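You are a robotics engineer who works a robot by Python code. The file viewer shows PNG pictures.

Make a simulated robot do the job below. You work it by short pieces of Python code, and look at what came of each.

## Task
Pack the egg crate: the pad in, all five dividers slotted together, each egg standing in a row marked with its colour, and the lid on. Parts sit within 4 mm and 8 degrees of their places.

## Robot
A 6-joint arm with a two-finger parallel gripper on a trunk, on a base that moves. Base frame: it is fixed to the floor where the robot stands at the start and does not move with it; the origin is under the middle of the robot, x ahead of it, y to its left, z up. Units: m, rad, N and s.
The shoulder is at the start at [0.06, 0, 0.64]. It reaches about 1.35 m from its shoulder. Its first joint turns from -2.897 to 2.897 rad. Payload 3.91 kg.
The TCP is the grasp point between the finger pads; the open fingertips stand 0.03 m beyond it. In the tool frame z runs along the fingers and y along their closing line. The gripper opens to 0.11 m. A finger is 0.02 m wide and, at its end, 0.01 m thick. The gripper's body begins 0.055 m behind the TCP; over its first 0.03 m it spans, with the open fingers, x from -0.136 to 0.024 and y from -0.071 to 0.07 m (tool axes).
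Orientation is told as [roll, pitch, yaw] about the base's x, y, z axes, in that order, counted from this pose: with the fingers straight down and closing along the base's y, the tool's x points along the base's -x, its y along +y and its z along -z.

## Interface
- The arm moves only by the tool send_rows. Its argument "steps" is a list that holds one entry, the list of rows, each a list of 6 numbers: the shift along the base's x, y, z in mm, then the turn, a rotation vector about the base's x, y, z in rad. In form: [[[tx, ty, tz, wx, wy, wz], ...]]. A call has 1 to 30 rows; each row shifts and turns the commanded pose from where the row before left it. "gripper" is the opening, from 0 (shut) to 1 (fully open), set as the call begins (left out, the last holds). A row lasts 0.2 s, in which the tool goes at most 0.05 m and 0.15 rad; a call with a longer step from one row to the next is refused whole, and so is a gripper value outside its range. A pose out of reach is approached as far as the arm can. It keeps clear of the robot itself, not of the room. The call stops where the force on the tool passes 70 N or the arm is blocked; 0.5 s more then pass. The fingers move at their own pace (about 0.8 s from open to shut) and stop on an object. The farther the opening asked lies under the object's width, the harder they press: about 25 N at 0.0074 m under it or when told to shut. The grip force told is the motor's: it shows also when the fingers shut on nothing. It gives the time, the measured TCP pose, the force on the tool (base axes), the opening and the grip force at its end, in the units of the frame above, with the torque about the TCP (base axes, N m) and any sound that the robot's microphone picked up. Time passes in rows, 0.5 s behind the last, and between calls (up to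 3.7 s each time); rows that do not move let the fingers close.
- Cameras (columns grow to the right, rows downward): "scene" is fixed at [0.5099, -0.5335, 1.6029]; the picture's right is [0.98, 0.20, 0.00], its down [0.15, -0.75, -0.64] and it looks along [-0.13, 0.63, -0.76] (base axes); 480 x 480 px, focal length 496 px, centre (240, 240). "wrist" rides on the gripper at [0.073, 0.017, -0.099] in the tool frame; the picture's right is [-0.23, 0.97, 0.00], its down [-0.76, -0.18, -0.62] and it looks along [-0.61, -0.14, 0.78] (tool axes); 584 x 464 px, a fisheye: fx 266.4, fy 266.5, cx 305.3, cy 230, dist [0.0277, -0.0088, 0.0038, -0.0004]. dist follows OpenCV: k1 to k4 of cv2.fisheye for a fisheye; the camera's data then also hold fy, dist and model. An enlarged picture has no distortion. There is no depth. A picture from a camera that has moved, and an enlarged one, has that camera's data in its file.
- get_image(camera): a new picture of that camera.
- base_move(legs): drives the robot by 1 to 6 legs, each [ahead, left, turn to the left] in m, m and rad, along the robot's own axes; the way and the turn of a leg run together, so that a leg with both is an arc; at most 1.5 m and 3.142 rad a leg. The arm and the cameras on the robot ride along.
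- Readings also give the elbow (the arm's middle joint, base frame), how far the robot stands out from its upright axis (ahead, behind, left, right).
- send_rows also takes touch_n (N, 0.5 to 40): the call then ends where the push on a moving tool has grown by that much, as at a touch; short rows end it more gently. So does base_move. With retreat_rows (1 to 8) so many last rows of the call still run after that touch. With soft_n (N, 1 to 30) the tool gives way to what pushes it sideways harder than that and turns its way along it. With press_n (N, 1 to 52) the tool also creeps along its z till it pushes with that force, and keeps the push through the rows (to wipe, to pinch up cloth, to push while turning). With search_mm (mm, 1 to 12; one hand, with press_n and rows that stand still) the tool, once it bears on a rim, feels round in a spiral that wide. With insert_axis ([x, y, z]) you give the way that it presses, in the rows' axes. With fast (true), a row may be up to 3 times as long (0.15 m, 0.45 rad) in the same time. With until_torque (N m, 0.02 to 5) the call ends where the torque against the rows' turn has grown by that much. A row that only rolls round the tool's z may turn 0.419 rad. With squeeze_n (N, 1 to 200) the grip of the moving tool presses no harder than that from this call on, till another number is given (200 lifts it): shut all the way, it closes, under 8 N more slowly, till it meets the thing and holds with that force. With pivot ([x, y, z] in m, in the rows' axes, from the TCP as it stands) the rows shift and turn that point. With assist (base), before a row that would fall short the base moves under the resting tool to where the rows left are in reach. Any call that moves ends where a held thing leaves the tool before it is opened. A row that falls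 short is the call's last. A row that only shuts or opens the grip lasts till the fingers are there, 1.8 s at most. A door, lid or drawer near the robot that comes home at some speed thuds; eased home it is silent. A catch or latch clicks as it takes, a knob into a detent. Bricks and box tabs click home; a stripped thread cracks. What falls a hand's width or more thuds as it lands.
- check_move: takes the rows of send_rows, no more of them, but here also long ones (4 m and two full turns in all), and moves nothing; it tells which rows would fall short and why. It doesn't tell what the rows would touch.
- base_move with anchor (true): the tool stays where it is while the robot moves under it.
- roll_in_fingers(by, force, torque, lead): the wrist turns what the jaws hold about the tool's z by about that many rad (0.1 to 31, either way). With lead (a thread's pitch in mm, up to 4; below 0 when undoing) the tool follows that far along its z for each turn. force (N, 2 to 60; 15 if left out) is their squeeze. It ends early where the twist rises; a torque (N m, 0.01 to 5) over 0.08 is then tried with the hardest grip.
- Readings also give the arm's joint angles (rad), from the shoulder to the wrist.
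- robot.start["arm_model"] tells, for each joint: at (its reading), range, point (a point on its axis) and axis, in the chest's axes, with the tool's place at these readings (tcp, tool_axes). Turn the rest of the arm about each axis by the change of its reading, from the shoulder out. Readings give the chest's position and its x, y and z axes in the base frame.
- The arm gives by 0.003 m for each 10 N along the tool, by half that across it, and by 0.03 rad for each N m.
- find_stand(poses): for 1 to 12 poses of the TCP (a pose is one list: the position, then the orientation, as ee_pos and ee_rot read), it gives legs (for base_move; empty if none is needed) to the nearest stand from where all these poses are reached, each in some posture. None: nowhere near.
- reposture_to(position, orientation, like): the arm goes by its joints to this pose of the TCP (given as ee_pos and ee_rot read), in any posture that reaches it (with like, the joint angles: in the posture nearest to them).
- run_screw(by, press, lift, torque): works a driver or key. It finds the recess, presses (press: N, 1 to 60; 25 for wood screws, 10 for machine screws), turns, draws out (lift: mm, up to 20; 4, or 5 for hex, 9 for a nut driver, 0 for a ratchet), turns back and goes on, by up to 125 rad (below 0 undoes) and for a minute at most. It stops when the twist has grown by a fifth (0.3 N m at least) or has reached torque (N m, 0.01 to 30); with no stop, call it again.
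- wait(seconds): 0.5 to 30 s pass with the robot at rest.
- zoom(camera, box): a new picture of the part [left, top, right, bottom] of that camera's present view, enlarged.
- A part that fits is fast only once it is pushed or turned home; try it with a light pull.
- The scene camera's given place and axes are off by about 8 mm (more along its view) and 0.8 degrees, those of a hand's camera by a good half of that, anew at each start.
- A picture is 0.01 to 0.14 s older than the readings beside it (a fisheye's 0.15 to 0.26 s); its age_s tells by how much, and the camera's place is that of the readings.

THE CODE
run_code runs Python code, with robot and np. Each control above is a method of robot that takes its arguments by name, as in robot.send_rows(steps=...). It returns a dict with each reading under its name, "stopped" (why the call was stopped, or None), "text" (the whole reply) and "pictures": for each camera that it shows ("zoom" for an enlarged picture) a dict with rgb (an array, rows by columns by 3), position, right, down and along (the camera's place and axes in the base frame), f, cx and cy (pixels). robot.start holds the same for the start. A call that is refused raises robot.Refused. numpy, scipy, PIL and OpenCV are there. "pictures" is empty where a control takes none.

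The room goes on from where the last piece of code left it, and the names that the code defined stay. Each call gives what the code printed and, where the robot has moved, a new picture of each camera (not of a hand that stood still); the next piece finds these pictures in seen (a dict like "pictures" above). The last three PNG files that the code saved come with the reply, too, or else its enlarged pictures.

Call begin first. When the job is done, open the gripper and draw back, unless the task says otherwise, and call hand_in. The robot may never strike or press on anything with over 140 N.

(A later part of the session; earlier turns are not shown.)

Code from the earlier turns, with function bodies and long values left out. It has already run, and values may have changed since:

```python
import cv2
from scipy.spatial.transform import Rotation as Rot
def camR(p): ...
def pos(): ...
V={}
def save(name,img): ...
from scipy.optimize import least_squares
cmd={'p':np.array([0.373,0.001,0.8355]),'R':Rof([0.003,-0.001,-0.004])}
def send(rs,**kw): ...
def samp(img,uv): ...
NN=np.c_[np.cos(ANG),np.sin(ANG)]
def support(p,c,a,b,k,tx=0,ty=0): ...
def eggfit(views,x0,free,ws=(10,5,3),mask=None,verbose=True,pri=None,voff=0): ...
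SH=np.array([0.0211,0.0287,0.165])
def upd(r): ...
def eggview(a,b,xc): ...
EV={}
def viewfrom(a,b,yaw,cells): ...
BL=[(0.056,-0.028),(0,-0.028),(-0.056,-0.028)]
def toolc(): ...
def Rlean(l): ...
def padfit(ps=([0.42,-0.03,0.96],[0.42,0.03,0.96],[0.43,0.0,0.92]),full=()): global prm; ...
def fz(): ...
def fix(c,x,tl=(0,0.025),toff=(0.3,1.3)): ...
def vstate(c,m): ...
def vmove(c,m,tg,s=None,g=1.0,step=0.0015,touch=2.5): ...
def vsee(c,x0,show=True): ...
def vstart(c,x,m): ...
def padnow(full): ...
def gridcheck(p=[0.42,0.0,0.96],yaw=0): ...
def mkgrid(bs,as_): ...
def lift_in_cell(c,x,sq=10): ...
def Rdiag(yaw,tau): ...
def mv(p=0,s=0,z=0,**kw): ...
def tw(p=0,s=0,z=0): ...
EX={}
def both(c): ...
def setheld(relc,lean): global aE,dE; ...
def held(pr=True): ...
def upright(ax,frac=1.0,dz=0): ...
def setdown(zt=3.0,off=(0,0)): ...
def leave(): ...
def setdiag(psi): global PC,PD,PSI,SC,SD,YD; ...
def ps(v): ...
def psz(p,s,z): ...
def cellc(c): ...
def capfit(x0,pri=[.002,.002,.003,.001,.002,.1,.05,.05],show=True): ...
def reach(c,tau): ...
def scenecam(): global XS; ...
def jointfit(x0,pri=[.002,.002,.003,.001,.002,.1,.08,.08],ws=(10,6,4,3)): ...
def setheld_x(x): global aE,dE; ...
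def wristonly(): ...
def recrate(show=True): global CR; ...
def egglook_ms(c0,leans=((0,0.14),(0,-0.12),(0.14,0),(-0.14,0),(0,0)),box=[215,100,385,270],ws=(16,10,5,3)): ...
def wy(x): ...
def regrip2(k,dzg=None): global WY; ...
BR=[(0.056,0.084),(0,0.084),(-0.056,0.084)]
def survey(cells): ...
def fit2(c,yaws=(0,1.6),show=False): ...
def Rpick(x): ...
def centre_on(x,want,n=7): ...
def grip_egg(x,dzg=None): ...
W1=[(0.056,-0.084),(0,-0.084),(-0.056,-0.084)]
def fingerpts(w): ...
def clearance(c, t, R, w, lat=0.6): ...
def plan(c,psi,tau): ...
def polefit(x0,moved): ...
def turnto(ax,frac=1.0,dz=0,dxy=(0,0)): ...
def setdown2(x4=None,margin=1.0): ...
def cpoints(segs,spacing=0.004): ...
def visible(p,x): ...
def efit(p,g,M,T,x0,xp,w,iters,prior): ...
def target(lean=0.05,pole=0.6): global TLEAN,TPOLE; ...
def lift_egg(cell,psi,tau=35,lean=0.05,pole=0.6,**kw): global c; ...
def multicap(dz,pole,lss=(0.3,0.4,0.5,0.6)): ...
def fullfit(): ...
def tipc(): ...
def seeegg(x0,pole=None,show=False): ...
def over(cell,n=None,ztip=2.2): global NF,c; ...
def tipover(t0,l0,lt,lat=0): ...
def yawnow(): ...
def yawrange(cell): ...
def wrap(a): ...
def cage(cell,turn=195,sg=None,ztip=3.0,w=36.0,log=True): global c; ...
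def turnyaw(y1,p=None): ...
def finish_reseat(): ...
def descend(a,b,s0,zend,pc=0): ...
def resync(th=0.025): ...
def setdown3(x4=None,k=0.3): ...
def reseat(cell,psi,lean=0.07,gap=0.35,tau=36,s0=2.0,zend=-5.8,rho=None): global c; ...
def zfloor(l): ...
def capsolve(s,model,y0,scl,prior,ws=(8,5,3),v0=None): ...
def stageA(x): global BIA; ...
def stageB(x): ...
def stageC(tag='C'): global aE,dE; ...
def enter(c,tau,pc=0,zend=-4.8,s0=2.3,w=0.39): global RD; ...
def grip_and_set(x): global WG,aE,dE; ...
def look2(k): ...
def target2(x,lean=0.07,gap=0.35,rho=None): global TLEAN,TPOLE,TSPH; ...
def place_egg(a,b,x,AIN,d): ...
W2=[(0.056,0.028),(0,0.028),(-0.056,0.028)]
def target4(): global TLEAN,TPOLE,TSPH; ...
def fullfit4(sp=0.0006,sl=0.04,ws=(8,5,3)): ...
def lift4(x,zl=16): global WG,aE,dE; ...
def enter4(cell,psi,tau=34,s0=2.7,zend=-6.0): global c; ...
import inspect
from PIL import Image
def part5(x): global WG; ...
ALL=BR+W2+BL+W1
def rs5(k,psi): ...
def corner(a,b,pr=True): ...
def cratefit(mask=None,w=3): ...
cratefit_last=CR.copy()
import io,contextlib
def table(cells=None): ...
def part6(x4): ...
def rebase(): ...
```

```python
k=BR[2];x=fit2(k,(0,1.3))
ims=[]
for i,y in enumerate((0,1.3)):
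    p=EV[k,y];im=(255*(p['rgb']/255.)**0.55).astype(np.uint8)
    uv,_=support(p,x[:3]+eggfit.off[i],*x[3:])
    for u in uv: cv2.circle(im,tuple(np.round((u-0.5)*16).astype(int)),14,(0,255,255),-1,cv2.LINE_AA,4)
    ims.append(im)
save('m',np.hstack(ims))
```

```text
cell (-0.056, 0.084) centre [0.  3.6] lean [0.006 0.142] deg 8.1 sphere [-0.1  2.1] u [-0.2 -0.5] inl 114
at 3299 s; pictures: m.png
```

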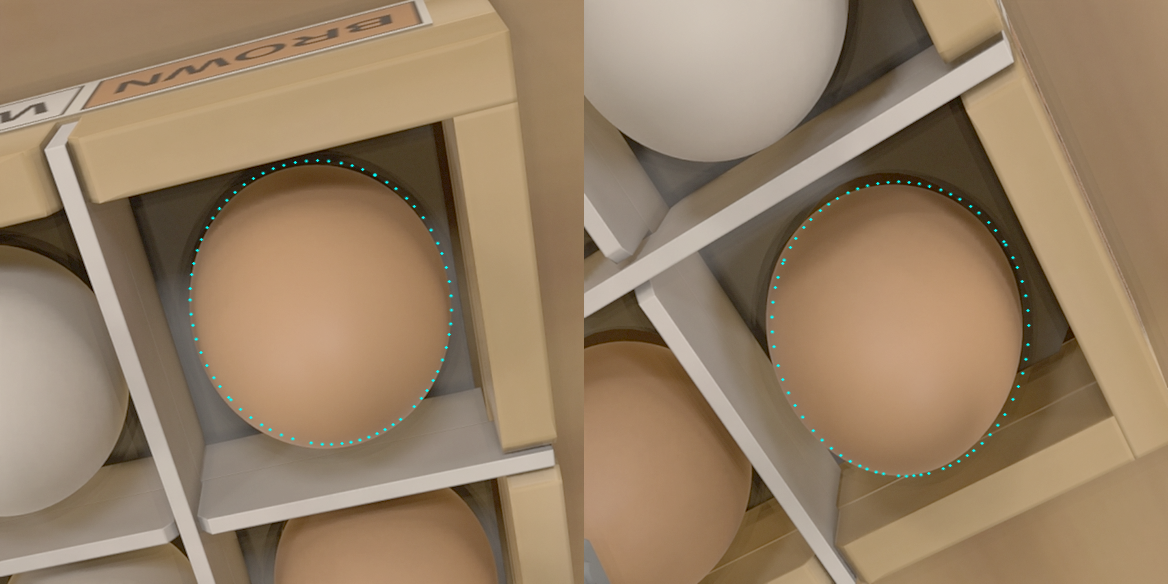

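```python
def edges2(p,cen,sh,w,wc=35):
    uv,h=support(p,cen,*sh)
    key='lum%d'%wc
    if key not in p:
        g=cv2.GaussianBlur(p['rgb'].astype(np.float32),(0,0),0.8)+6
        p[key]=np.dstack([np.log(g[...,0]/g[...,1])*wc,np.log(g[...,2]/g[...,1])*wc,np.sqrt(g.sum(-1))*3]).astype(np.float32)
    g=p[key];T=np.c_[-NN[:,1],NN[:,0]]
    o=np.arange(-w-2,w+2.01,0.25);I=np.mean([samp(g,uv[:,None]+NN[:,None]*o[None,:,None]+T[:,None]*k) for k in(-3,-1.5,0,1.5,3)],0)
    G=np.linalg.norm(I[:,10:]-I[:,:-10],axis=-1);oo=o[5:-5];j=G.argmax(1)
    ok=(G.max(1)>2)&(j>0)&(j<len(oo)-1)
    return ok,h+oo[j]
def fit3(k,yaws=(-1.3,0,1.3),show=False,pr=True):
    ps_=[EV[k,y] for y in yaws];n=len(ps_);x0=EX[k].copy()
    y=np.r_[x0[6:],np.zeros(3*n),0.0]   # lean, per-view offsets (mm), dilation (px)
    for w in (14,8,5,4):
        E=[edges2(p,x0[:3]+y[2+3*i:5+3*i]*0.001,np.r_[SH,y[:2]],w) for i,p in enumerate(ps_)]
        def f(y):
            r=np.concatenate([(support(p,x0[:3]+y[2+3*i:5+3*i]*0.001,*SH,*y[:2])[1]+y[-1]-h)[ok]/0.7 for i,(p,(ok,h)) in enumerate(zip(ps_,E))])
            r=np.sign(r)*np.sqrt(np.log1p((r/1.5)**2))*1.5
            return np.r_[r,y[2:-1]/1.5,y[-1]/1.0]
        s=least_squares(lambda z:f((z-1)*np.r_[0.03,0.03,np.ones(3*n+1)]+y),np.ones(len(y)),diff_step=0.02,max_nfev=15);y=(s.x-1)*np.r_[0.03,0.03,np.ones(3*n+1)]+y
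    m=sum(e[0].sum() for e in E);ni=(np.abs(s.fun[:m])<1.2).sum();of=y[2:-1].reshape(n,3)
    x=np.r_[x0[:2]+of.mean(0)[:2]*0.001,x0[2],SH,y[:2]]
    if pr: print(k,'off',np.round((x[:2]-k)*1000,1),round(np.linalg.norm(x[:2]-k)*1000,1),'lean',np.round(y[:2],3),'deg',round(np.degrees(np.hypot(*y[:2])),1),'(was',round(np.degrees(np.hypot(*x0[6:])),1),') dil',round(y[-1],1),'dz',np.round(of[:,2],1),'inl',ni,m)
    if show:
        ims=[]
        for i,p in enumerate(ps_):
            im=(255*(p['rgb']/255.)**0.6).astype(np.uint8);uv,_=support(p,x0[:3]+of[i]*0.001,*SH,*y[:2])
            for u in uv+NN*y[-1]: cv2.circle(im,tuple(np.round((u-0.5)*16).astype(int)),14,(0,255,255),-1,cv2.LINE_AA,4)
            ims.append(im[110:500,120:510])
        save('m',np.hstack(ims))
    return x
k=BR[2];viewfrom(*k,-1.3,[k])
x=fit3(k,show=True)
for ys in [(0,),(1.3,),(-1.3,),(0,1.3),(-1.3,1.3)]: fit3(k,ys)
for k in [W1[0],W2[0],W1[1],BL[2],BR[1],BR[0]]: fit3(k,(0,1.3))
```

```text
(-0.056, 0.084) off [-0.8  2.8] 2.9 lean [-0.014  0.127] deg 7.3 (was 8.1 ) dil 0.4 dz [ 0.3  1.7 -0.2] inl 212 216
(-0.056, 0.084) off [-1.  3.] 3.2 lean [-0.016  0.122] deg 7.0 (was 8.1 ) dil 0.8 dz [1.2] inl 70 72
(-0.056, 0.084) off [-0.6  2.2] 2.3 lean [-0.009  0.134] deg 7.7 (was 8.1 ) dil 0.2 dz [-0.2] inl 70 72
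(-0.056, 0.084) off [-0.7  3.2] 3.3 lean [-0.032  0.107] deg 6.4 (was 8.1 ) dil 0.0 dz [0.5] inl 68 68
(-0.056, 0.084) off [-0.8  2.7] 2.8 lean [-0.011  0.131] deg 7.5 (was 8.1 ) dil 0.6 dz [ 1.3 -0.7] inl 138 144
(-0.056, 0.084) off [-0.6  2.8] 2.8 lean [-0.013  0.132] deg 7.6 (was 8.1 ) dil 0.6 dz [ 0.2 -0.7] inl 142 143
(0.056, -0.084) off [-0.3  2.5] 2.5 lean [-0.007  0.091] deg 5.2 (was 5.2 ) dil -0.0 dz [-0.3 -0.3] inl 137 144
(0.056, 0.028) off [-1.3  2.6] 2.9 lean [-0.024  0.105] deg 6.2 (was 6.1 ) dil 0.6 dz [ 0.1 -0.7] inl 135 143
(0, -0.084) off [-0.1  2.9] 2.9 lean [-0.016  0.102] deg 5.9 (was 6.2 ) dil 0.0 dz [0.2 0.8] inl 144 144
(-0.056, -0.028) off [0.2 3. ] 3.1 lean [0.024 0.127] deg 7.4 (was 7.6 ) dil 1.3 dz [-1.4 -2.1] inl 140 144
(0, 0.084) off [-1.1  2.5] 2.7 lean [-0.01   0.102] deg 5.9 (was 6.7 ) dil 0.7 dz [-0.1 -0.5] inl 127 141
(0.056, 0.084) off [-1.2  3.2] 3.4 lean [-0.018  0.136] deg 7.9 (was 8.4 ) dil 0.7 dz [ 0.2 -1. ] inl 137 143
at 3302 s; pictures: scene, wrist, m.png
```

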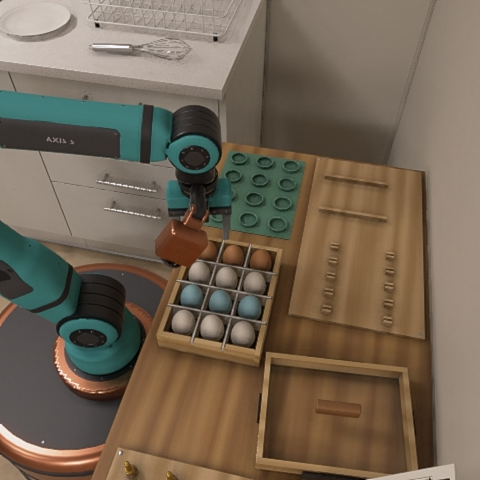

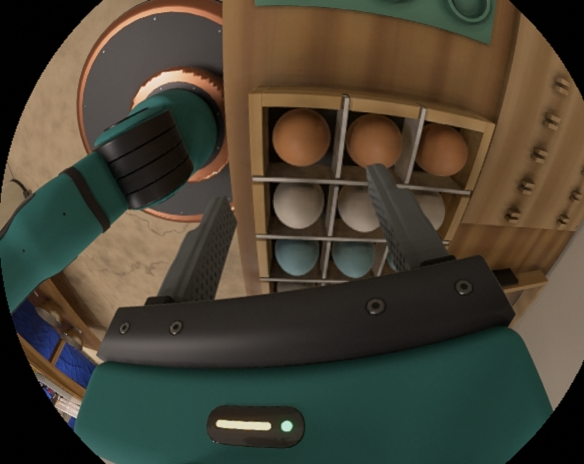

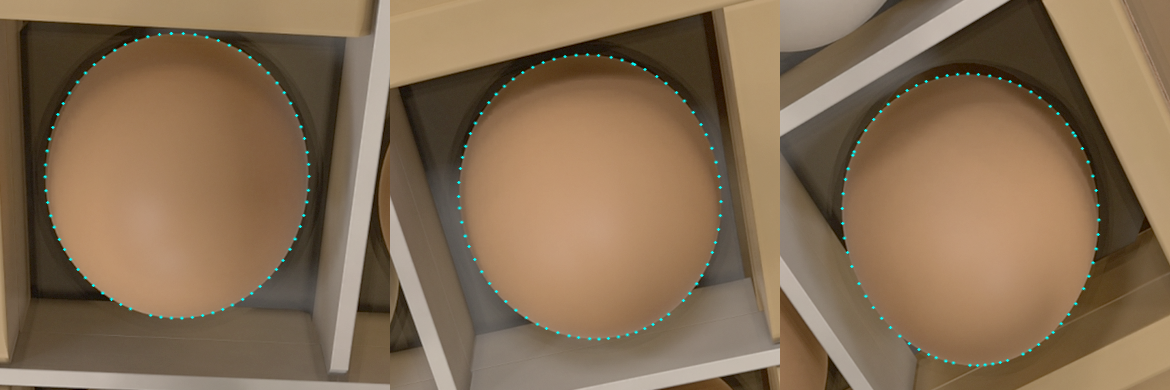

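```python
def eggedges(p,c,sh,w,mask=None):
    uv,h=support(p,c,*sh)
    if 'chr3' not in p:
        g=cv2.GaussianBlur(p['rgb'].astype(np.float32),(0,0),0.9)+5
        p['chr3']=np.dstack([np.log(g[...,0]/g[...,1])*50,np.log(g[...,2]/g[...,1])*50,np.log(g.sum(-1))*12+np.sqrt(g.sum(-1))*1.8]).astype(np.float32)
    g=p['chr3'];T=np.c_[-NN[:,1],NN[:,0]]
    o=np.arange(-w-2,w+2.01,0.25);I=np.mean([samp(g,uv[:,None]+NN[:,None]*o[None,:,None]+T[:,None]*k) for k in(-3,-1.5,0,1.5,3)],0)
    G=np.linalg.norm(I[:,10:]-I[:,:-10],axis=-1);oo=o[5:-5];j=G.argmax(1)
    H,W=g.shape[:2]
    ok=(G.max(1)>2.5)&(j>0)&(j<len(oo)-1)&(uv[:,0]>w+2)&(uv[:,0]<W-w-2)&(uv[:,1]>w+2)&(uv[:,1]<H-w-2)
    if mask is not None: ok&=mask(uv)
    return ok,h+oo[j]
def look2(k):
    viewfrom(*k,1.3,[k]);viewfrom(*k,0,[k])
    with contextlib.redirect_stdout(io.StringIO()): EX[k]=fit2(k,(0,1.3))
    EX[k]=fit3(k,(0,1.3))
look2(BR[0])
YLEAN=0.047;YSPH=np.array([-0.2,1.95])
rs5(BR[0],-45);rebase()
```

```text
(0.056, 0.084) off [-1.   3.4] 3.6 lean [-0.001  0.168] deg 9.6 (was 9.7 ) dil 0.4 dz [ 1.1 -0.8] inl 140 144
section [1.4 3.8] lean [0.12 0.12]
   corner p,s,z [-1.6  4.5 32. ] crate [ 0.3706 -0.0042  0.8261 -0.0025]
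   A bias p,z [0.19 0.43] (20, 30)
   in [1.  2.4 2.7] (339, 439) 
   in [ 0.7  2.2 -1.5] (298, 411) 
   in [ 0.9  2.7 -3.3] (302, 403) 
   in [ 0.7  2.7 -4.3] (300, 394) 
   in [ 0.5  2.8 -6.5] (300, 377) 
t 3331.1 cmd [0.4203 0.0895 0.8475] err [-0.3 -0.1  2.5] rot [-0.002, -0.593, -0.785] F [-0.11, 0.2, 0.11] T [0.0, 0.03, -0.01] w 0.0382 ff 4.4  
   corner p,s,z [ 0.2  2.7 -6.5] crate [ 0.3707 -0.0044  0.8263 -0.0027]
   B sphere [0.85 1.53] was [1.18 1.22] lean [0.098 0.134] was [0.118 0.12 ] (23, 28)
   held: centre xy [-0.9  3.2] z 4.2 lean [-0.026  0.163] pole [-0.2 -1.4] corner [ 0.5  2.4 -2.4]
   w 0.0382 0.0382 [0.16, -0.43, -0.44]
   held: centre xy [-0.4  1.9] z 11.1 lean [0.006 0.05 ] pole [-0.5  0.5] corner [-0.2  0.7  4.4]
   full: shift p,s,z [0.14 0.49 0.29] lean change p,s [-0.003  0.015] inl 43 60
   held: centre xy [-0.6  2.3] z 11.4 lean [-0.004  0.057] pole [-0.4  0.6] corner [-0.2  0.7  4.5]
   held: centre xy [-0.2  4. ] z 9.3 lean [-0.001  0.046] pole [-0.2  2.6] corner [1.2 1.7 2.4]
   None 0.0382
   zt 5.3 gap 2.0 (0.056, 0.028)
   tries 9 off p,s [ 0.1 -0.1] z 5.2 lean [0.031 0.034]
t 3345.1 cmd [0.4222 0.0843 0.8532] err [ 0.3 -1.9  2.2] rot [0.071, -0.476, -0.825] F [-0.16, -0.29, -0.52] T [0.02, -0.01, -0.01] w 0.0421 ff 0.0  
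   after opening the hand had moved [-0.3 -0.1] 0.0
cell (0.056, 0.084) centre [1.4 3.1] lean [0.084 0.084] deg 6.8 sphere [0.5 2.2] u [-1.   0.7] inl 72
RESULT (0.056, 0.084) aimed pole [0.6 0.5] lean [0.031 0.034] z 5.2 -> pole [-0.3  0.9] lean [ 0.119 -0.   ]
(0.056, 0.084) off [0.9 2.7] 2.8 lean [0.069 0.085] deg 6.3 (was 6.6 ) dil 0.9 dz [ 0.4 -0.6] inl 144 144
at 3360 s; pictures: scene, wrist, m.png
```

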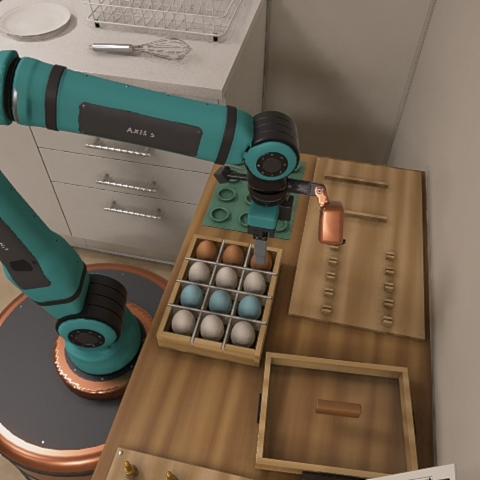

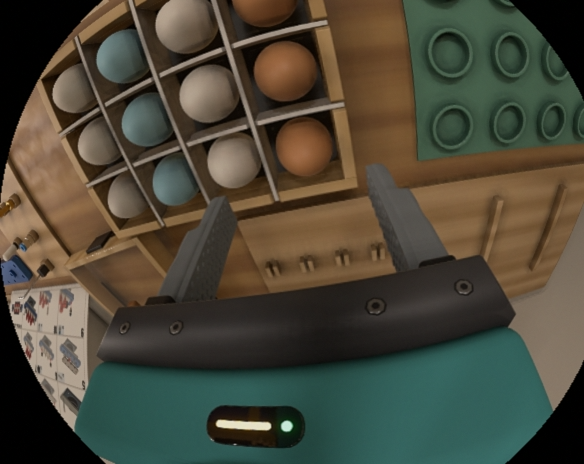

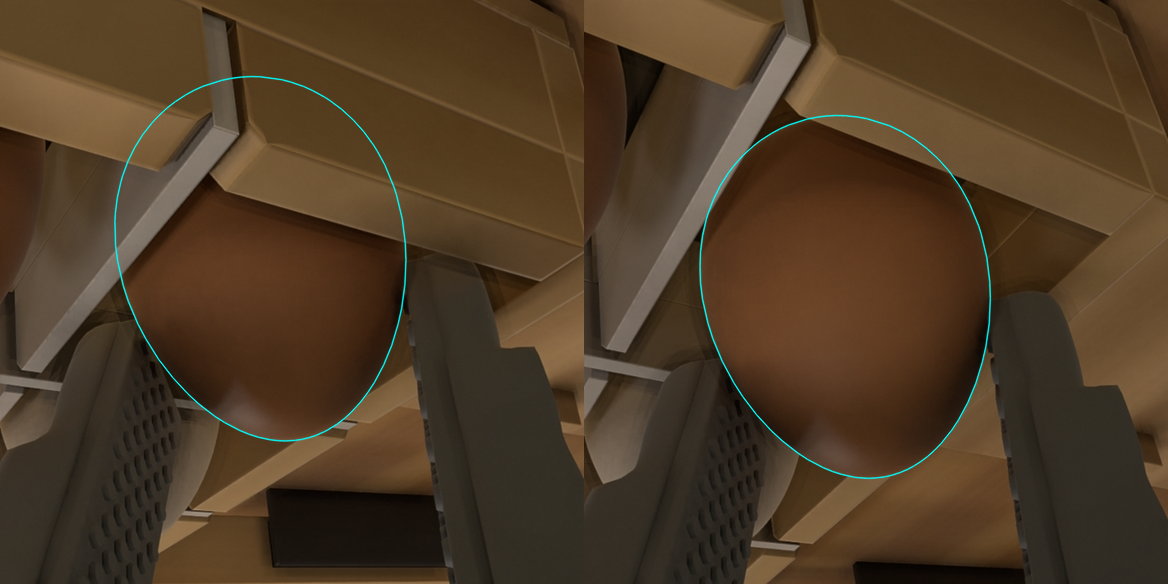

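```python
ORDER=[BR[0],BR[1],BR[2],W2[2],W2[1],W2[0],BL[0],BL[1],BL[2],W1[2],W1[1],W1[0]]
def survey2(order=ORDER):
    for k in order: viewfrom(*k,0,[k])
    for k in order[::-1]: viewfrom(*k,1.3,[k])
    for k in ALL:
        if k not in order: continue
        o=np.degrees(np.hypot(*EX[k][6:]))
        with contextlib.redirect_stdout(io.StringIO()): EX[k]=fit2(k,(0,1.3))
        print('%4.1f ->'%o,end=' ');EX[k]=fit3(k,(0,1.3))
    Image.new('RGB',(8,8)).save('m.png')
survey2(ORDER[1:])
```

```text
6.7 -> (0, 0.084) off [-1.3  2.8] 3.1 lean [-0.013  0.133] deg 7.7 (was 7.8 ) dil 0.6 dz [ 0.9 -0.7] inl 135 143
 8.1 -> (-0.056, 0.084) off [-0.7  2.8] 2.9 lean [-0.012  0.132] deg 7.6 (was 7.8 ) dil 0.7 dz [ 1.3 -0.7] inl 136 144
 6.1 -> (0.056, 0.028) off [-1.8  2.8] 3.3 lean [-0.045  0.118] deg 7.3 (was 7.2 ) dil 1.1 dz [-0.6 -1.3] inl 137 143
 4.2 -> (0, 0.028) off [-1.7  2.2] 2.8 lean [-0.042  0.092] deg 5.8 (was 5.7 ) dil 0.5 dz [ 0.6 -0.6] inl 137 143
 6.3 -> (-0.056, 0.028) off [-0.4  2.6] 2.6 lean [-0.028  0.145] deg 8.5 (was 8.3 ) dil 0.7 dz [ 0.2 -1.4] inl 142 144
 6.3 -> (0.056, -0.028) off [0.3 3.4] 3.4 lean [0.004 0.13 ] deg 7.4 (was 7.2 ) dil 1.0 dz [-1.2 -1.8] inl 141 144
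 5.7 -> (0, -0.028) off [-0.5  2.8] 2.9 lean [-0.07   0.113] deg 7.6 (was 7.4 ) dil 0.7 dz [-0.4 -1. ] inl 140 142
 7.6 -> (-0.056, -0.028) off [-0.   3.2] 3.2 lean [0.028 0.165] deg 9.6 (was 9.3 ) dil 0.0 dz [ 0.4 -1.2] inl 144 144
 5.2 -> (0.056, -0.084) off [-0.7  3. ] 3.1 lean [-0.036  0.101] deg 6.1 (was 5.9 ) dil 0.8 dz [-1.4 -1.7] inl 138 143
 6.2 -> (0, -0.084) off [-1.9  3.6] 4.1 lean [-0.1    0.138] deg 9.8 (was 9.9 ) dil 0.6 dz [-1.5 -0.4] inl 137 143
 4.9 -> (-0.056, -0.084) off [0.7 2.6] 2.7 lean [0.018 0.123] deg 7.1 (was 7.2 ) dil 0.1 dz [-0.7  0.3] inl 140 144
at 3407 s; pictures: scene, wrist, m.png
```

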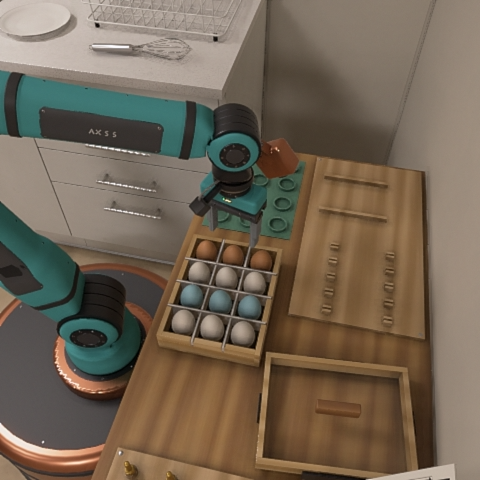

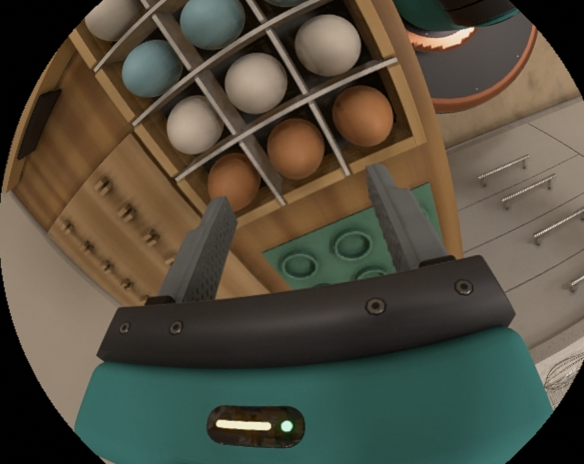

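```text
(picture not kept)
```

```python
def zs(): return robot.zoom(camera='scene',box=[165,240,285,360])['pictures']['zoom']
def zw(): return robot.zoom(camera='wrist',box=[170,20,410,220])['pictures']['zoom']
a1,w1=zs(),zw()
robot.wait(seconds=30)
a2,w2=zs(),zw()
def flow(a,b):
    g=lambda p:cv2.GaussianBlur(cv2.cvtColor(p['rgb'],cv2.COLOR_RGB2GRAY).astype(np.float32),(0,0),1.2)
    A,B=g(a),g(b);return A,B,B*A.mean()/B.mean()-A
A,B,D=flow(a1,a2);A2,B2,D2=flow(w1,w2)
print(D.std(),D2.std(),np.abs(D).max(),np.abs(D2).max(),a1['rgb'].shape,w1['rgb'].shape)
save('m',np.hstack([a2['rgb'],np.dstack([np.clip(128+D*12,0,255).astype(np.uint8)]*3)]))
save('m2',np.hstack([w2['rgb'],np.dstack([np.clip(128+D2*12,0,255).astype(np.uint8)]*3)]))
```

```text
0.3293589 1.1291376 3.4678268 9.773285 (480, 480, 3) (584, 584, 3)
at 3437 s; pictures: scene, wrist, m.png, m2.png
```

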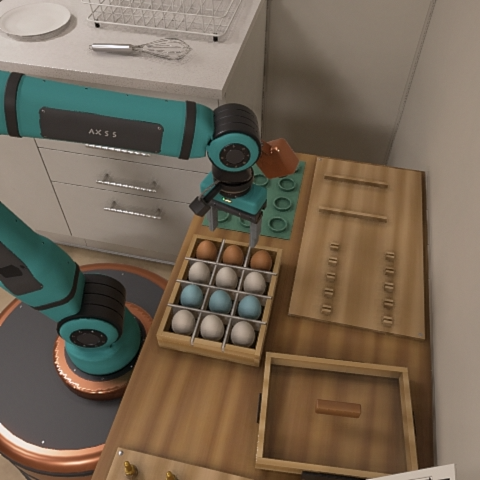

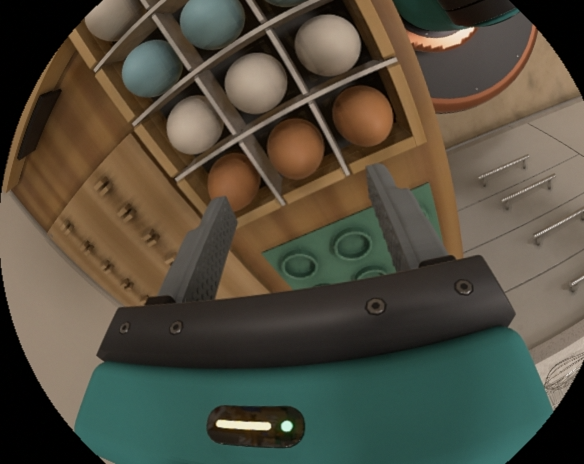

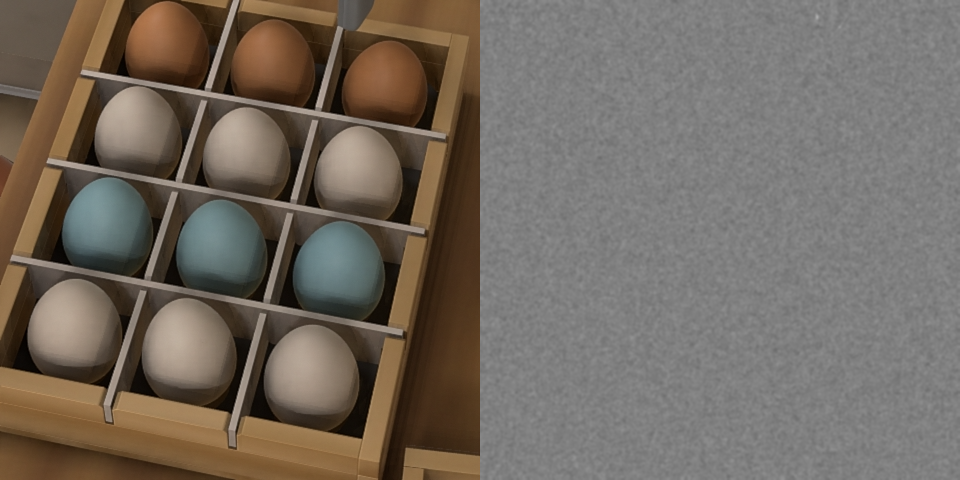

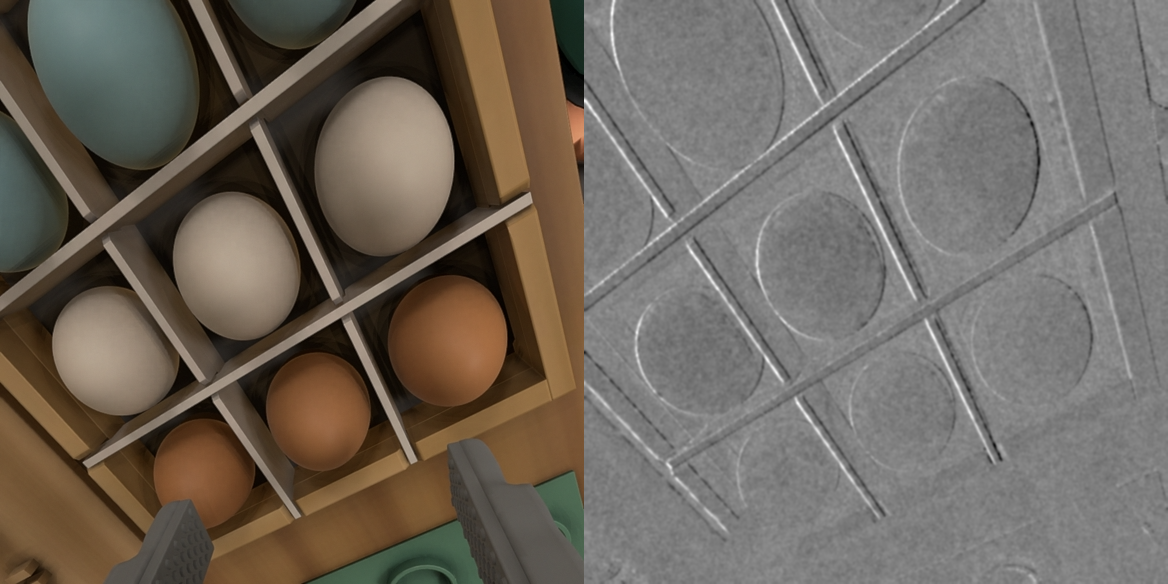

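```python
TRK=[];track=[False]
if 'send0' not in globals(): send0=send
def send(rs,**kw):
    r=send0(rs,**kw)
    if track[0]:
        TRK.append(dict(t=r['t'],im=zs()['rgb'],f=r.get('mean force') or r['contact_force'],w=r['grip_width'],z=r['ee_pos'][2],who=inspect.stack()[1].function+'/'+inspect.stack()[2].function+'/'+inspect.stack()[3].function,stop=bool(r['stopped'])))
    return r
YLEAN=0.047;YSPH=np.array([-0.3,2.1])
track[0]=True
try: rs5(BL[2],-45)
finally: track[0]=False
rebase();print(len(TRK))
save('m2',np.hstack([TRK[i]['im'] for i in (len(TRK)//3,len(TRK)//2)]))
```

```text
section [3.4 2.4] lean [0.14 0.1 ]
Traceback (most recent call last):
  File "code215", line 3, in cratefit
    s=snap('al');g=cv2.GaussianBlur(s['rgb'].astype(np.float32),(0,0),0.6)
  File "code12", line 6, in snap
    V[name]=p; return C(name)
                      ~^^^^^^
  File "code12", line 9, in C
    return corr(p,D) if p.get('cam','wrist')=='wrist' else p
           ~~~~^^^^^
  File "code11", line 7, in corr
    q['position']=np.array(p['position'])+C@d[:3]
                  ~~~~~~~~~~~~~~~~~~~~~~~^~~~~~~~
ValueError: operands could not be broadcast together with shapes (3,) (3,480)
at 3446 s; pictures: scene, wrist, 4510_zoom.png, 4512_zoom.png, 4514_zoom.png
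```

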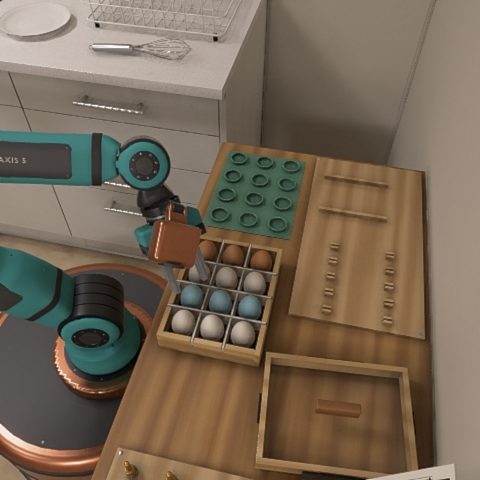

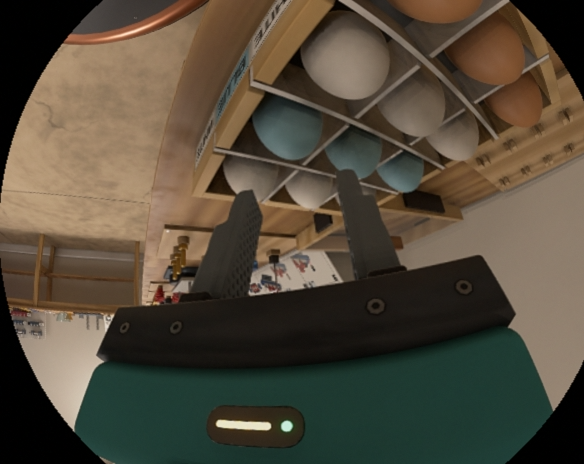

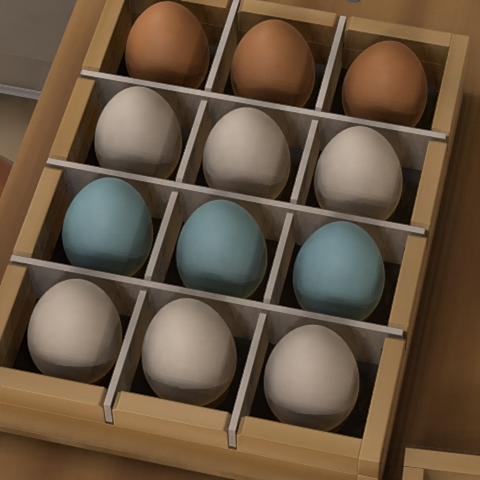

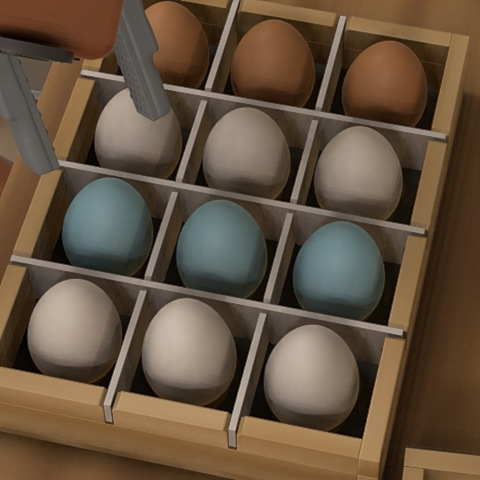

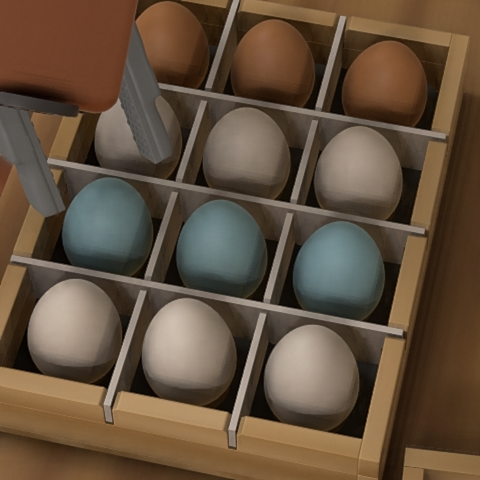

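```python
import types
for n_ in ['A','B','D','A2','B2','D2','a1','a2','w1','w2','flow','zs','zw','table','rebase','fit3','edges2','ORDER','ALL','OLD','track','TRK','t0','p','r','e','k','x','ims','im','uv','u','i','y','ys','l','f','o','psi','xm','x4','d_','a_']:
    us=[g for g,v in globals().items() if isinstance(v,types.FunctionType) and any(i.argval==n_ and i.opname=='LOAD_GLOBAL' for i in __import__('dis').get_instructions(v))]
    if us: print(n_,us)
for g,v in list(globals().items()):
    if isinstance(v,np.ndarray) and v.ndim==1 and 6<=len(v)<=8 and np.abs(v).max()<0.05: print(g,v)
```

```text
D ['C', 'CB']
zs ['send']
fit3 ['look2', 'survey2']
edges2 ['fit3']
ALL ['table', 'survey2']
track ['send']
TRK ['send']
pr [-0.0003 -0.0006 -0.0304  0.0022  0.001   0.0033]
pr2 [-0.0002 -0.0005 -0.0306  0.0014  0.0029  0.0035]
prm [-0.0004 -0.0006 -0.0319  0.      0.      0.0054]
r0 [-0.0002 -0.0005 -0.0306 -0.      0.      0.0052]
p0 [ 0.0001 -0.0006 -0.0309  0.      0.      0.0065]
at 3446 s; pictures: none, as the robot has not moved
```

```python
raw=V['eg'];q=[v for v in EV.values() if v['rgb'] is raw['rgb']];print(len(q));q=q[0]
xc=cratefit_last;Rc=Rot.from_euler('xyz',xc[3:])
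posn=Rc.apply(q['position'])+xc[:3];C2=np.stack([Rc.apply(q[k_]) for k_ in('right','down','along')],1)
Cm=camR(raw)
Dn=np.r_[np.linalg.solve(Cm,posn-np.array(raw['position'])),Rot.from_matrix(np.linalg.solve(Cm,C2)).as_rotvec()]
print(np.round(Dn,6))
D=Dn.copy();D_BACKUP=Dn.copy()
print(cratefit(),cratefit.q,cratefit.all)
```

```text
1
[ 0.003  -0.0003  0.001   0.0083  0.0057  0.0036]
[ 0.3695 -0.0025  0.8252 -0.0024 -0.0019 -0.004 ] (428, 460) [([-0.6, 1.6, -0.8], 421), ([-0.6, 1.6, -0.8], 422), ([-0.6, 1.6, -0.8], 428), ([-0.6, 1.6, -0.8], 425)]
at 3446 s; pictures: none, as the robot has not moved
```

```python
TRK.clear();track[0]=True
try: rs5(BL[2],-45)
finally: track[0]=False
rebase();print(len(TRK))
save('m2',np.hstack([TRK[i]['im'] for i in (len(TRK)//3,len(TRK)//2)]))
```

```text
section [3.4 2.4] lean [0.14 0.1 ]
   corner p,s,z [-0.2  1.5 31.2] crate [ 0.3701 -0.0033  0.8265 -0.0055]
   A bias p,z [-0.21  0.77] (20, 31)
   in [3.1 3.1 2.8] (350, 396) 
   in [ 1.9  1.5 -1.5] (303, 341) 
   in [ 0.9  2.9 -1. ] (293, 342) 
   in [-0.3  2.4 -2.5] (290, 333) 
   in [-1.1  2.2 -4.5] (272, 316) 
   in [-0.2  2.2 -4. ] (268, 315) 
   in [ 0.3  2.1 -5. ] (253, 306) 
   in [-0.7  3.2 -6.7] (249, 296) 
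t 3464.8 cmd [ 0.3054 -0.0206  0.8473] err [-0.9 -1.5  3.7] rot [0.006, -0.59, -0.793] F [0.3, -0.06, 1.4] T [0.01, -0.01, -0.01] w 0.0378 ff 6.8  
   corner p,s,z [-0.9  3.1 -6.4] crate [ 0.3699 -0.003   0.8272 -0.0049]
   B sphere [0.19 1.93] was [1.57 1.44] lean [0.072 0.172] was [0.136 0.097] (18, 30)
   held: centre xy [-1.9  3.8] z 3.1 lean [-0.067  0.172] pole [-0.  -1.1] corner [-0.8  3.6 -3.5]
   w 0.0378 0.0378 [0.17, -0.29, -0.64]
   held: centre xy [-0.6  3.8] z 11.6 lean [-0.001  0.046] pole [-0.6  2.5] corner [-0.   2.3  4.9]
   full: shift p,s,z [-0.97  0.18 -0.24] lean change p,s [ 0.079 -0.046] inl 46 63
   held: centre xy [-1.3  3.4] z 11.5 lean [0.07  0.064] pole [-3.2  1.6] corner [0.  2.3 4.9]
   held: centre xy [-0.7  2. ] z 8.1 lean [0.003 0.043] pole [-0.8  0.8] corner [-0.8  1.   1.5]
   None 0.0378
   zt 6.4 gap 3.2 (-0.056, -0.084)
   tries 11 off p,s [ 0.  -0.1] z 6.3 lean [0.033 0.028]
t 3481.2 cmd [ 0.3083 -0.0265  0.8564] err [-0.7 -1.8  1.3] rot [0.12, -0.484, -0.849] F [0.22, 0.18, -0.39] T [-0.01, -0.02, 0.0] w 0.0418 ff 0.0  
   after opening the hand had moved [ 0.4 -0.4] 0.5
cell (-0.056, -0.028) centre [1.7 3.5] lean [0.089 0.118] deg 8.5 sphere [0.8 2.3] u [-0.8  0.2] inl 72
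RESULT (-0.056, -0.028) aimed pole [0.6 0.8] lean [0.033 0.028] z 6.3 -> pole [-0.6  0.4] lean [0.147 0.021]
(-0.056, -0.028) off [1.8 2.6] 3.2 lean [0.086 0.122] deg 8.6 (was 8.4 ) dil 0.0 dz [ 0.5 -1.2] inl 144 144
36
at 3497 s; pictures: scene, wrist, m.png, m2.png
```

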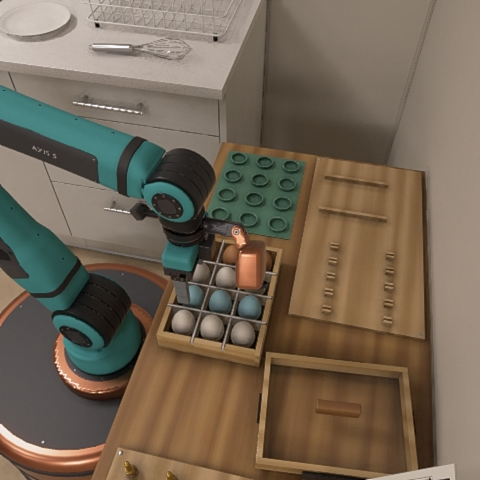

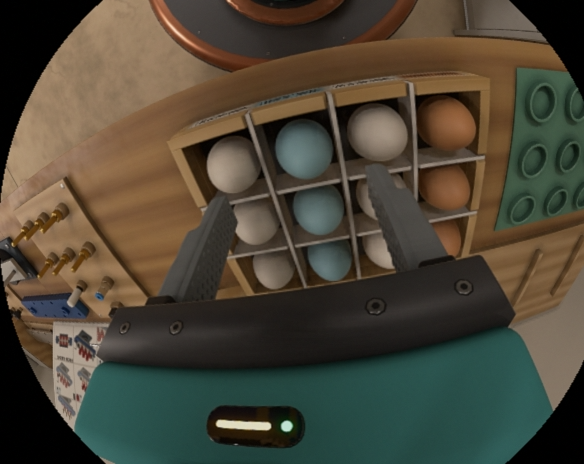

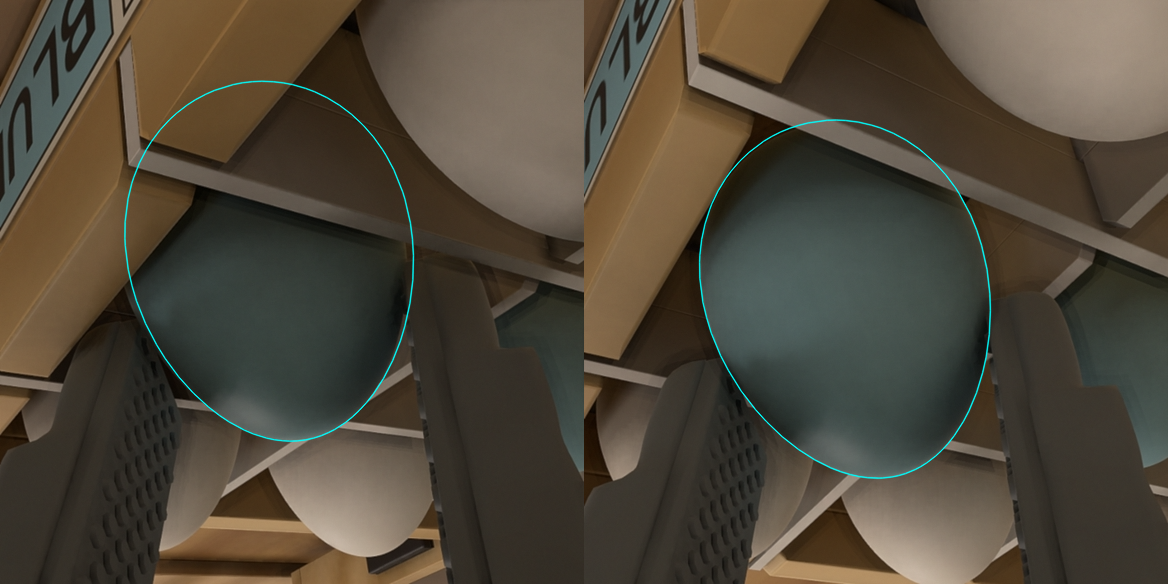

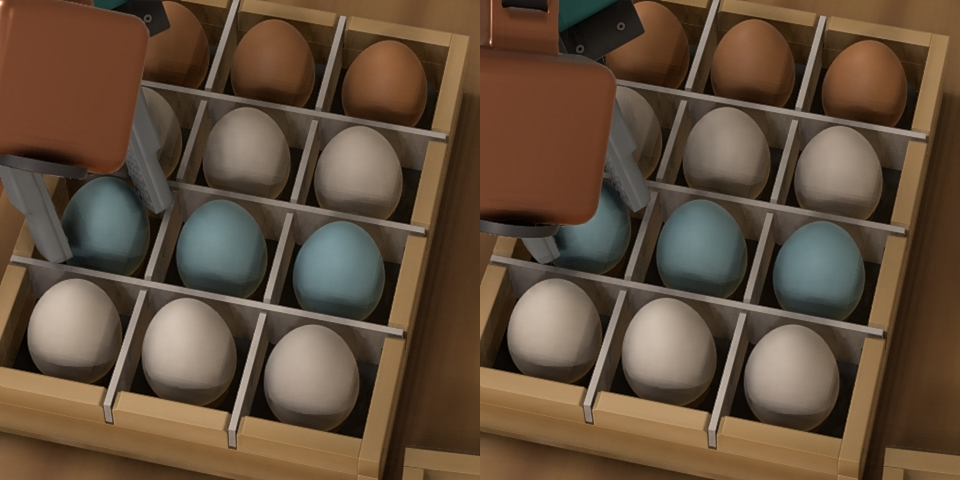

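```python
TOPS=[(313,325),(188,299),(338,222),(220,200),(360,127),(247,108),(390,41),(276,20)]
def shift(i0,i1,cx,cy,hw=26,hh=(5,16)):
    # small shift of a patch, with gain and offset per channel
    x0,x1,y0,y1=cx-hw,cx+hw,cy-hh[0],cy+hh[1]
    def hp(im):
        g=np.log(im.astype(np.float32)+10);return (cv2.GaussianBlur(g,(0,0),1.0)-cv2.GaussianBlur(g,(0,0),3.0))
    P,Q=hp(i0),hp(i1);gx=cv2.Sobel((P+Q)/2,cv2.CV_32F,1,0)/8;gy=cv2.Sobel((P+Q)/2,cv2.CV_32F,0,1)/8
    sl=(slice(max(y0,0),y1),slice(x0,x1));M=np.c_[gx[sl].ravel(),gy[sl].ravel(),P[sl].ravel()]
    return -np.linalg.lstsq(M,(Q-P)[sl].ravel(),rcond=None)[0][:2]
def report(T):
    for i in range(1,len(T)):
        s_=np.array([shift(T[0]['im'],T[i]['im'],*t) for t in TOPS]);cr=shift(T[0]['im'],T[i]['im'],280,432,50,(14,20))
        print('%2d %6.1f %-34s w%.4f z%.4f f%s %s'%(i,T[i]['t']-T[0]['t'],T[i]['who'][:34],T[i]['w'],T[i]['z'],np.round(T[i]['f'],1),'S' if T[i]['stop'] else ' '),'up px',np.round(-s_[:,1],2),'crate',np.round(cr,2))
report(TRK)
```

```text
1    0.7 go/enter/enter4                    w0.0428 z0.9243 f[ 0.1  0.2 -0.1]   up px [ 0.    0.01  0.    0.02 -0.    0.   -0.    0.  ] crate [-0.01 -0.  ]
 2    2.8 go/enter/enter4                    w0.0428 z0.8872 f[ 0.2  0.1 -0.2]   up px [-0.01 -0.03  0.02  0.03 -0.04  0.06  0.    0.01] crate [-0.01  0.  ]
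 3    5.0 go/rel/mv                          w0.0428 z0.8630 f[ 0.2  0.2 -0. ]   up px [-0.02 -0.06  0.01 -0.01  0.    0.12  0.01  0.04] crate [-0.  0.]
 4    5.9 tweak/tw/enter                     w0.0428 z0.8639 f[-0.   0.1 -0. ]   up px [-0.02 -0.05  0.01  0.01  0.01  0.1   0.01  0.04] crate [-0.01  0.01]
 5    7.5 go/rel/mv                          w0.0428 z0.8592 f[-0.3  0.2  0.1]   up px [-0.01 -0.06  0.01 -0.    0.    0.11  0.01  0.04] crate [-0.01  0.01]
 6    9.1 go/rel/mv                          w0.0428 z0.8555 f[ 0.1  0.1 -0.3]   up px [-0.02 -0.06  0.01 -0.01  0.02  0.1   0.01  0.05] crate [-0.    0.01]
 7   10.1 go/rel/mv                          w0.0428 z0.8545 f[-0.  -0.2  0.2]   up px [-0.02 -0.06  0.01  0.   -0.    0.11 -0.    0.05] crate [-0.01  0.01]
 8   11.2 go/rel/mv                          w0.0428 z0.8532 f[-0.1 -0.3  0. ]   up px [-0.01 -0.06  0.02 -0.    0.01  0.1   0.07  0.05] crate [-0.    0.01]
 9   12.3 go/rel/mv                          w0.0428 z0.8526 f[0.3 0.4 0. ]   up px [ 0.   -0.05  0.02  0.01  0.01  0.1   0.13  0.06] crate [-0.01  0.02]
10   13.2 go/rel/mv                          w0.0428 z0.8530 f[ 0.   0.2 -0.1]   up px [ 0.01 -0.03  0.03  0.01  0.01  0.12  0.14  0.07] crate [-0.01  0.02]
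11   14.2 go/rel/mv                          w0.0428 z0.8517 f[0.5 0.3 0.5]   up px [ 0.02 -0.01  0.03  0.02  0.03  0.14  0.15  0.07] crate [-0.01  0.01]
12   15.0 go/rel/mv                          w0.0426 z0.8506 f[0.7 0.1 0.3]   up px [0.02 0.   0.33 0.19 0.02 0.15 0.16 0.08] crate [-0.01  0.02]
13   16.8 part5/rs5/<module>                 w0.0378 z0.8510 f[ 0.3 -0.1  1.4]   up px [0.09 0.11 0.28 0.18 0.04 0.21 0.24 0.13] crate [-0.04  0.01]
14   18.1 go/rel/mv                          w0.0378 z0.8532 f[ 0.2 -0.3 -0.6]   up px [0.11 0.12 0.29 0.17 0.06 0.21 0.25 0.12] crate [-0.03  0.01]
15   19.7 go/turnto/part5                    w0.0378 z0.8587 f[-0.2 -0.2 -0.7]   up px [0.11 0.13 0.29 0.19 0.06 0.16 0.23 0.1 ] crate [-0.03  0.01]
16   21.3 go/turnto/part5                    w0.0378 z0.8626 f[-0.2  0.1 -0.9]   up px [0.12 0.14 0.29 0.21 0.03 0.18 0.24 0.09] crate [-0.04  0.  ]
17   22.7 go/turnto/part6                    w0.0378 z0.8588 f[-0.   0.  -0.6]   up px [0.12 0.14 0.29 0.23 0.04 0.15 0.24 0.12] crate [-0.03  0.01]
18   23.6 tweak/setdown3/part6               w0.0378 z0.8577 f[-0.   0.3 -0.3]   up px [0.11 0.14 0.29 0.21 0.04 0.16 0.24 0.12] crate [-0.03  0.01]
19   24.5 tweak/setdown3/part6               w0.0378 z0.8577 f[ 0.1 -0.3 -0.6]   up px [0.12 0.14 0.28 0.21 0.04 0.16 0.23 0.12] crate [-0.03  0.  ]
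20   25.4 tweak/setdown3/part6               w0.0378 z0.8577 f[ 0.2  0.2 -0.6]   up px [0.12 0.14 0.28 0.22 0.04 0.15 0.24 0.12] crate [-0.03  0.01]
21   26.3 tweak/setdown3/part6               w0.0378 z0.8566 f[-0.4 -0.1 -0.6]   up px [0.11 0.14 0.28 0.21 0.04 0.16 0.24 0.12] crate [-0.03  0.01]
22   27.2 tweak/setdown3/part6               w0.0378 z0.8583 f[ 0.2  0.3 -1. ]   up px [0.12 0.14 0.29 0.21 0.04 0.15 0.24 0.13] crate [-0.03  0.  ]
23   28.1 tweak/setdown3/part6               w0.0378 z0.8569 f[ 0.1 -0.1 -0.4]   up px [0.11 0.14 0.29 0.22 0.04 0.16 0.24 0.13] crate [-0.03  0.01]
24   29.0 tweak/setdown3/part6               w0.0378 z0.8570 f[-0.2  0.  -0.2]   up px [0.12 0.15 0.29 0.21 0.04 0.16 0.24 0.12] crate [-0.03  0.01]
25   29.9 tweak/setdown3/part6               w0.0378 z0.8564 f[-0.   0.2 -0.9]   up px [0.11 0.14 0.29 0.22 0.04 0.15 0.24 0.12] crate [-0.03  0.01]
26   30.8 tweak/setdown3/part6               w0.0378 z0.8553 f[-0.4  0.2 -0.4]   up px [0.11 0.14 0.29 0.21 0.04 0.15 0.24 0.13] crate [-0.03  0.01]
27   31.7 tweak/setdown3/part6               w0.0378 z0.8569 f[ 0.   0.1 -0.7]   up px [0.12 0.14 0.29 0.2  0.04 0.15 0.24 0.12] crate [-0.03  0.01]
28   32.6 tweak/setdown3/part6               w0.0378 z0.8577 f[ 0.  -0.  -0.6]   up px [0.11 0.14 0.29 0.21 0.04 0.16 0.24 0.12] crate [-0.03  0.01]
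29   33.2 setdown3/part6/part5               w0.0418 z0.8577 f[ 0.2  0.2 -0.4]   up px [0.12 0.15 0.28 0.22 0.04 0.17 0.25 0.13] crate [-0.04  0.01]
30   34.6 go/rel/finish_reseat               w0.0418 z0.8710 f[-0.6  0.2  0.7]   up px [0.13 0.17 0.29 0.25 0.04 0.2  0.26 0.1 ] crate [-0.04  0.  ]
31   36.2 go/rel/finish_reseat               w0.0418 z0.9138 f[ 0.4 -0.5  0. ]   up px [0.13 0.18 0.28 0.25 0.04 0.11 0.26 0.09] crate [-0.04  0.  ]
32   38.4 go/finish_reseat/part6             w0.0418 z0.9260 f[-0.2  0.4 -0.5]   up px [ 0.12  0.15  0.23  0.04  0.01 -0.03  0.2   0.02] crate [-0.01  0.02]
33   40.7 go/viewfrom/finish_reseat          w0.0768 z0.9050 f[ 0.1 -0.2 -0.2]   up px [ 0.11  0.11  0.36  0.23  0.    0.14 -0.    0.03] crate [-0.01  0.03]
34   44.8 go/viewfrom/look2                  w0.0768 z0.9053 f[-0.  0. -0.]   up px [ 0.12  0.13  0.2   0.16 -0.02  0.14  0.24  0.08] crate [-0.01  0.03]
35   48.9 go/viewfrom/look2                  w0.0768 z0.9053 f[0.2 0.1 0.2]   up px [ 0.1   0.1   0.36  0.22  0.    0.14 -0.01  0.05] crate [-0.    0.03]
at 3497 s; pictures: none, as the robot has not moved
```

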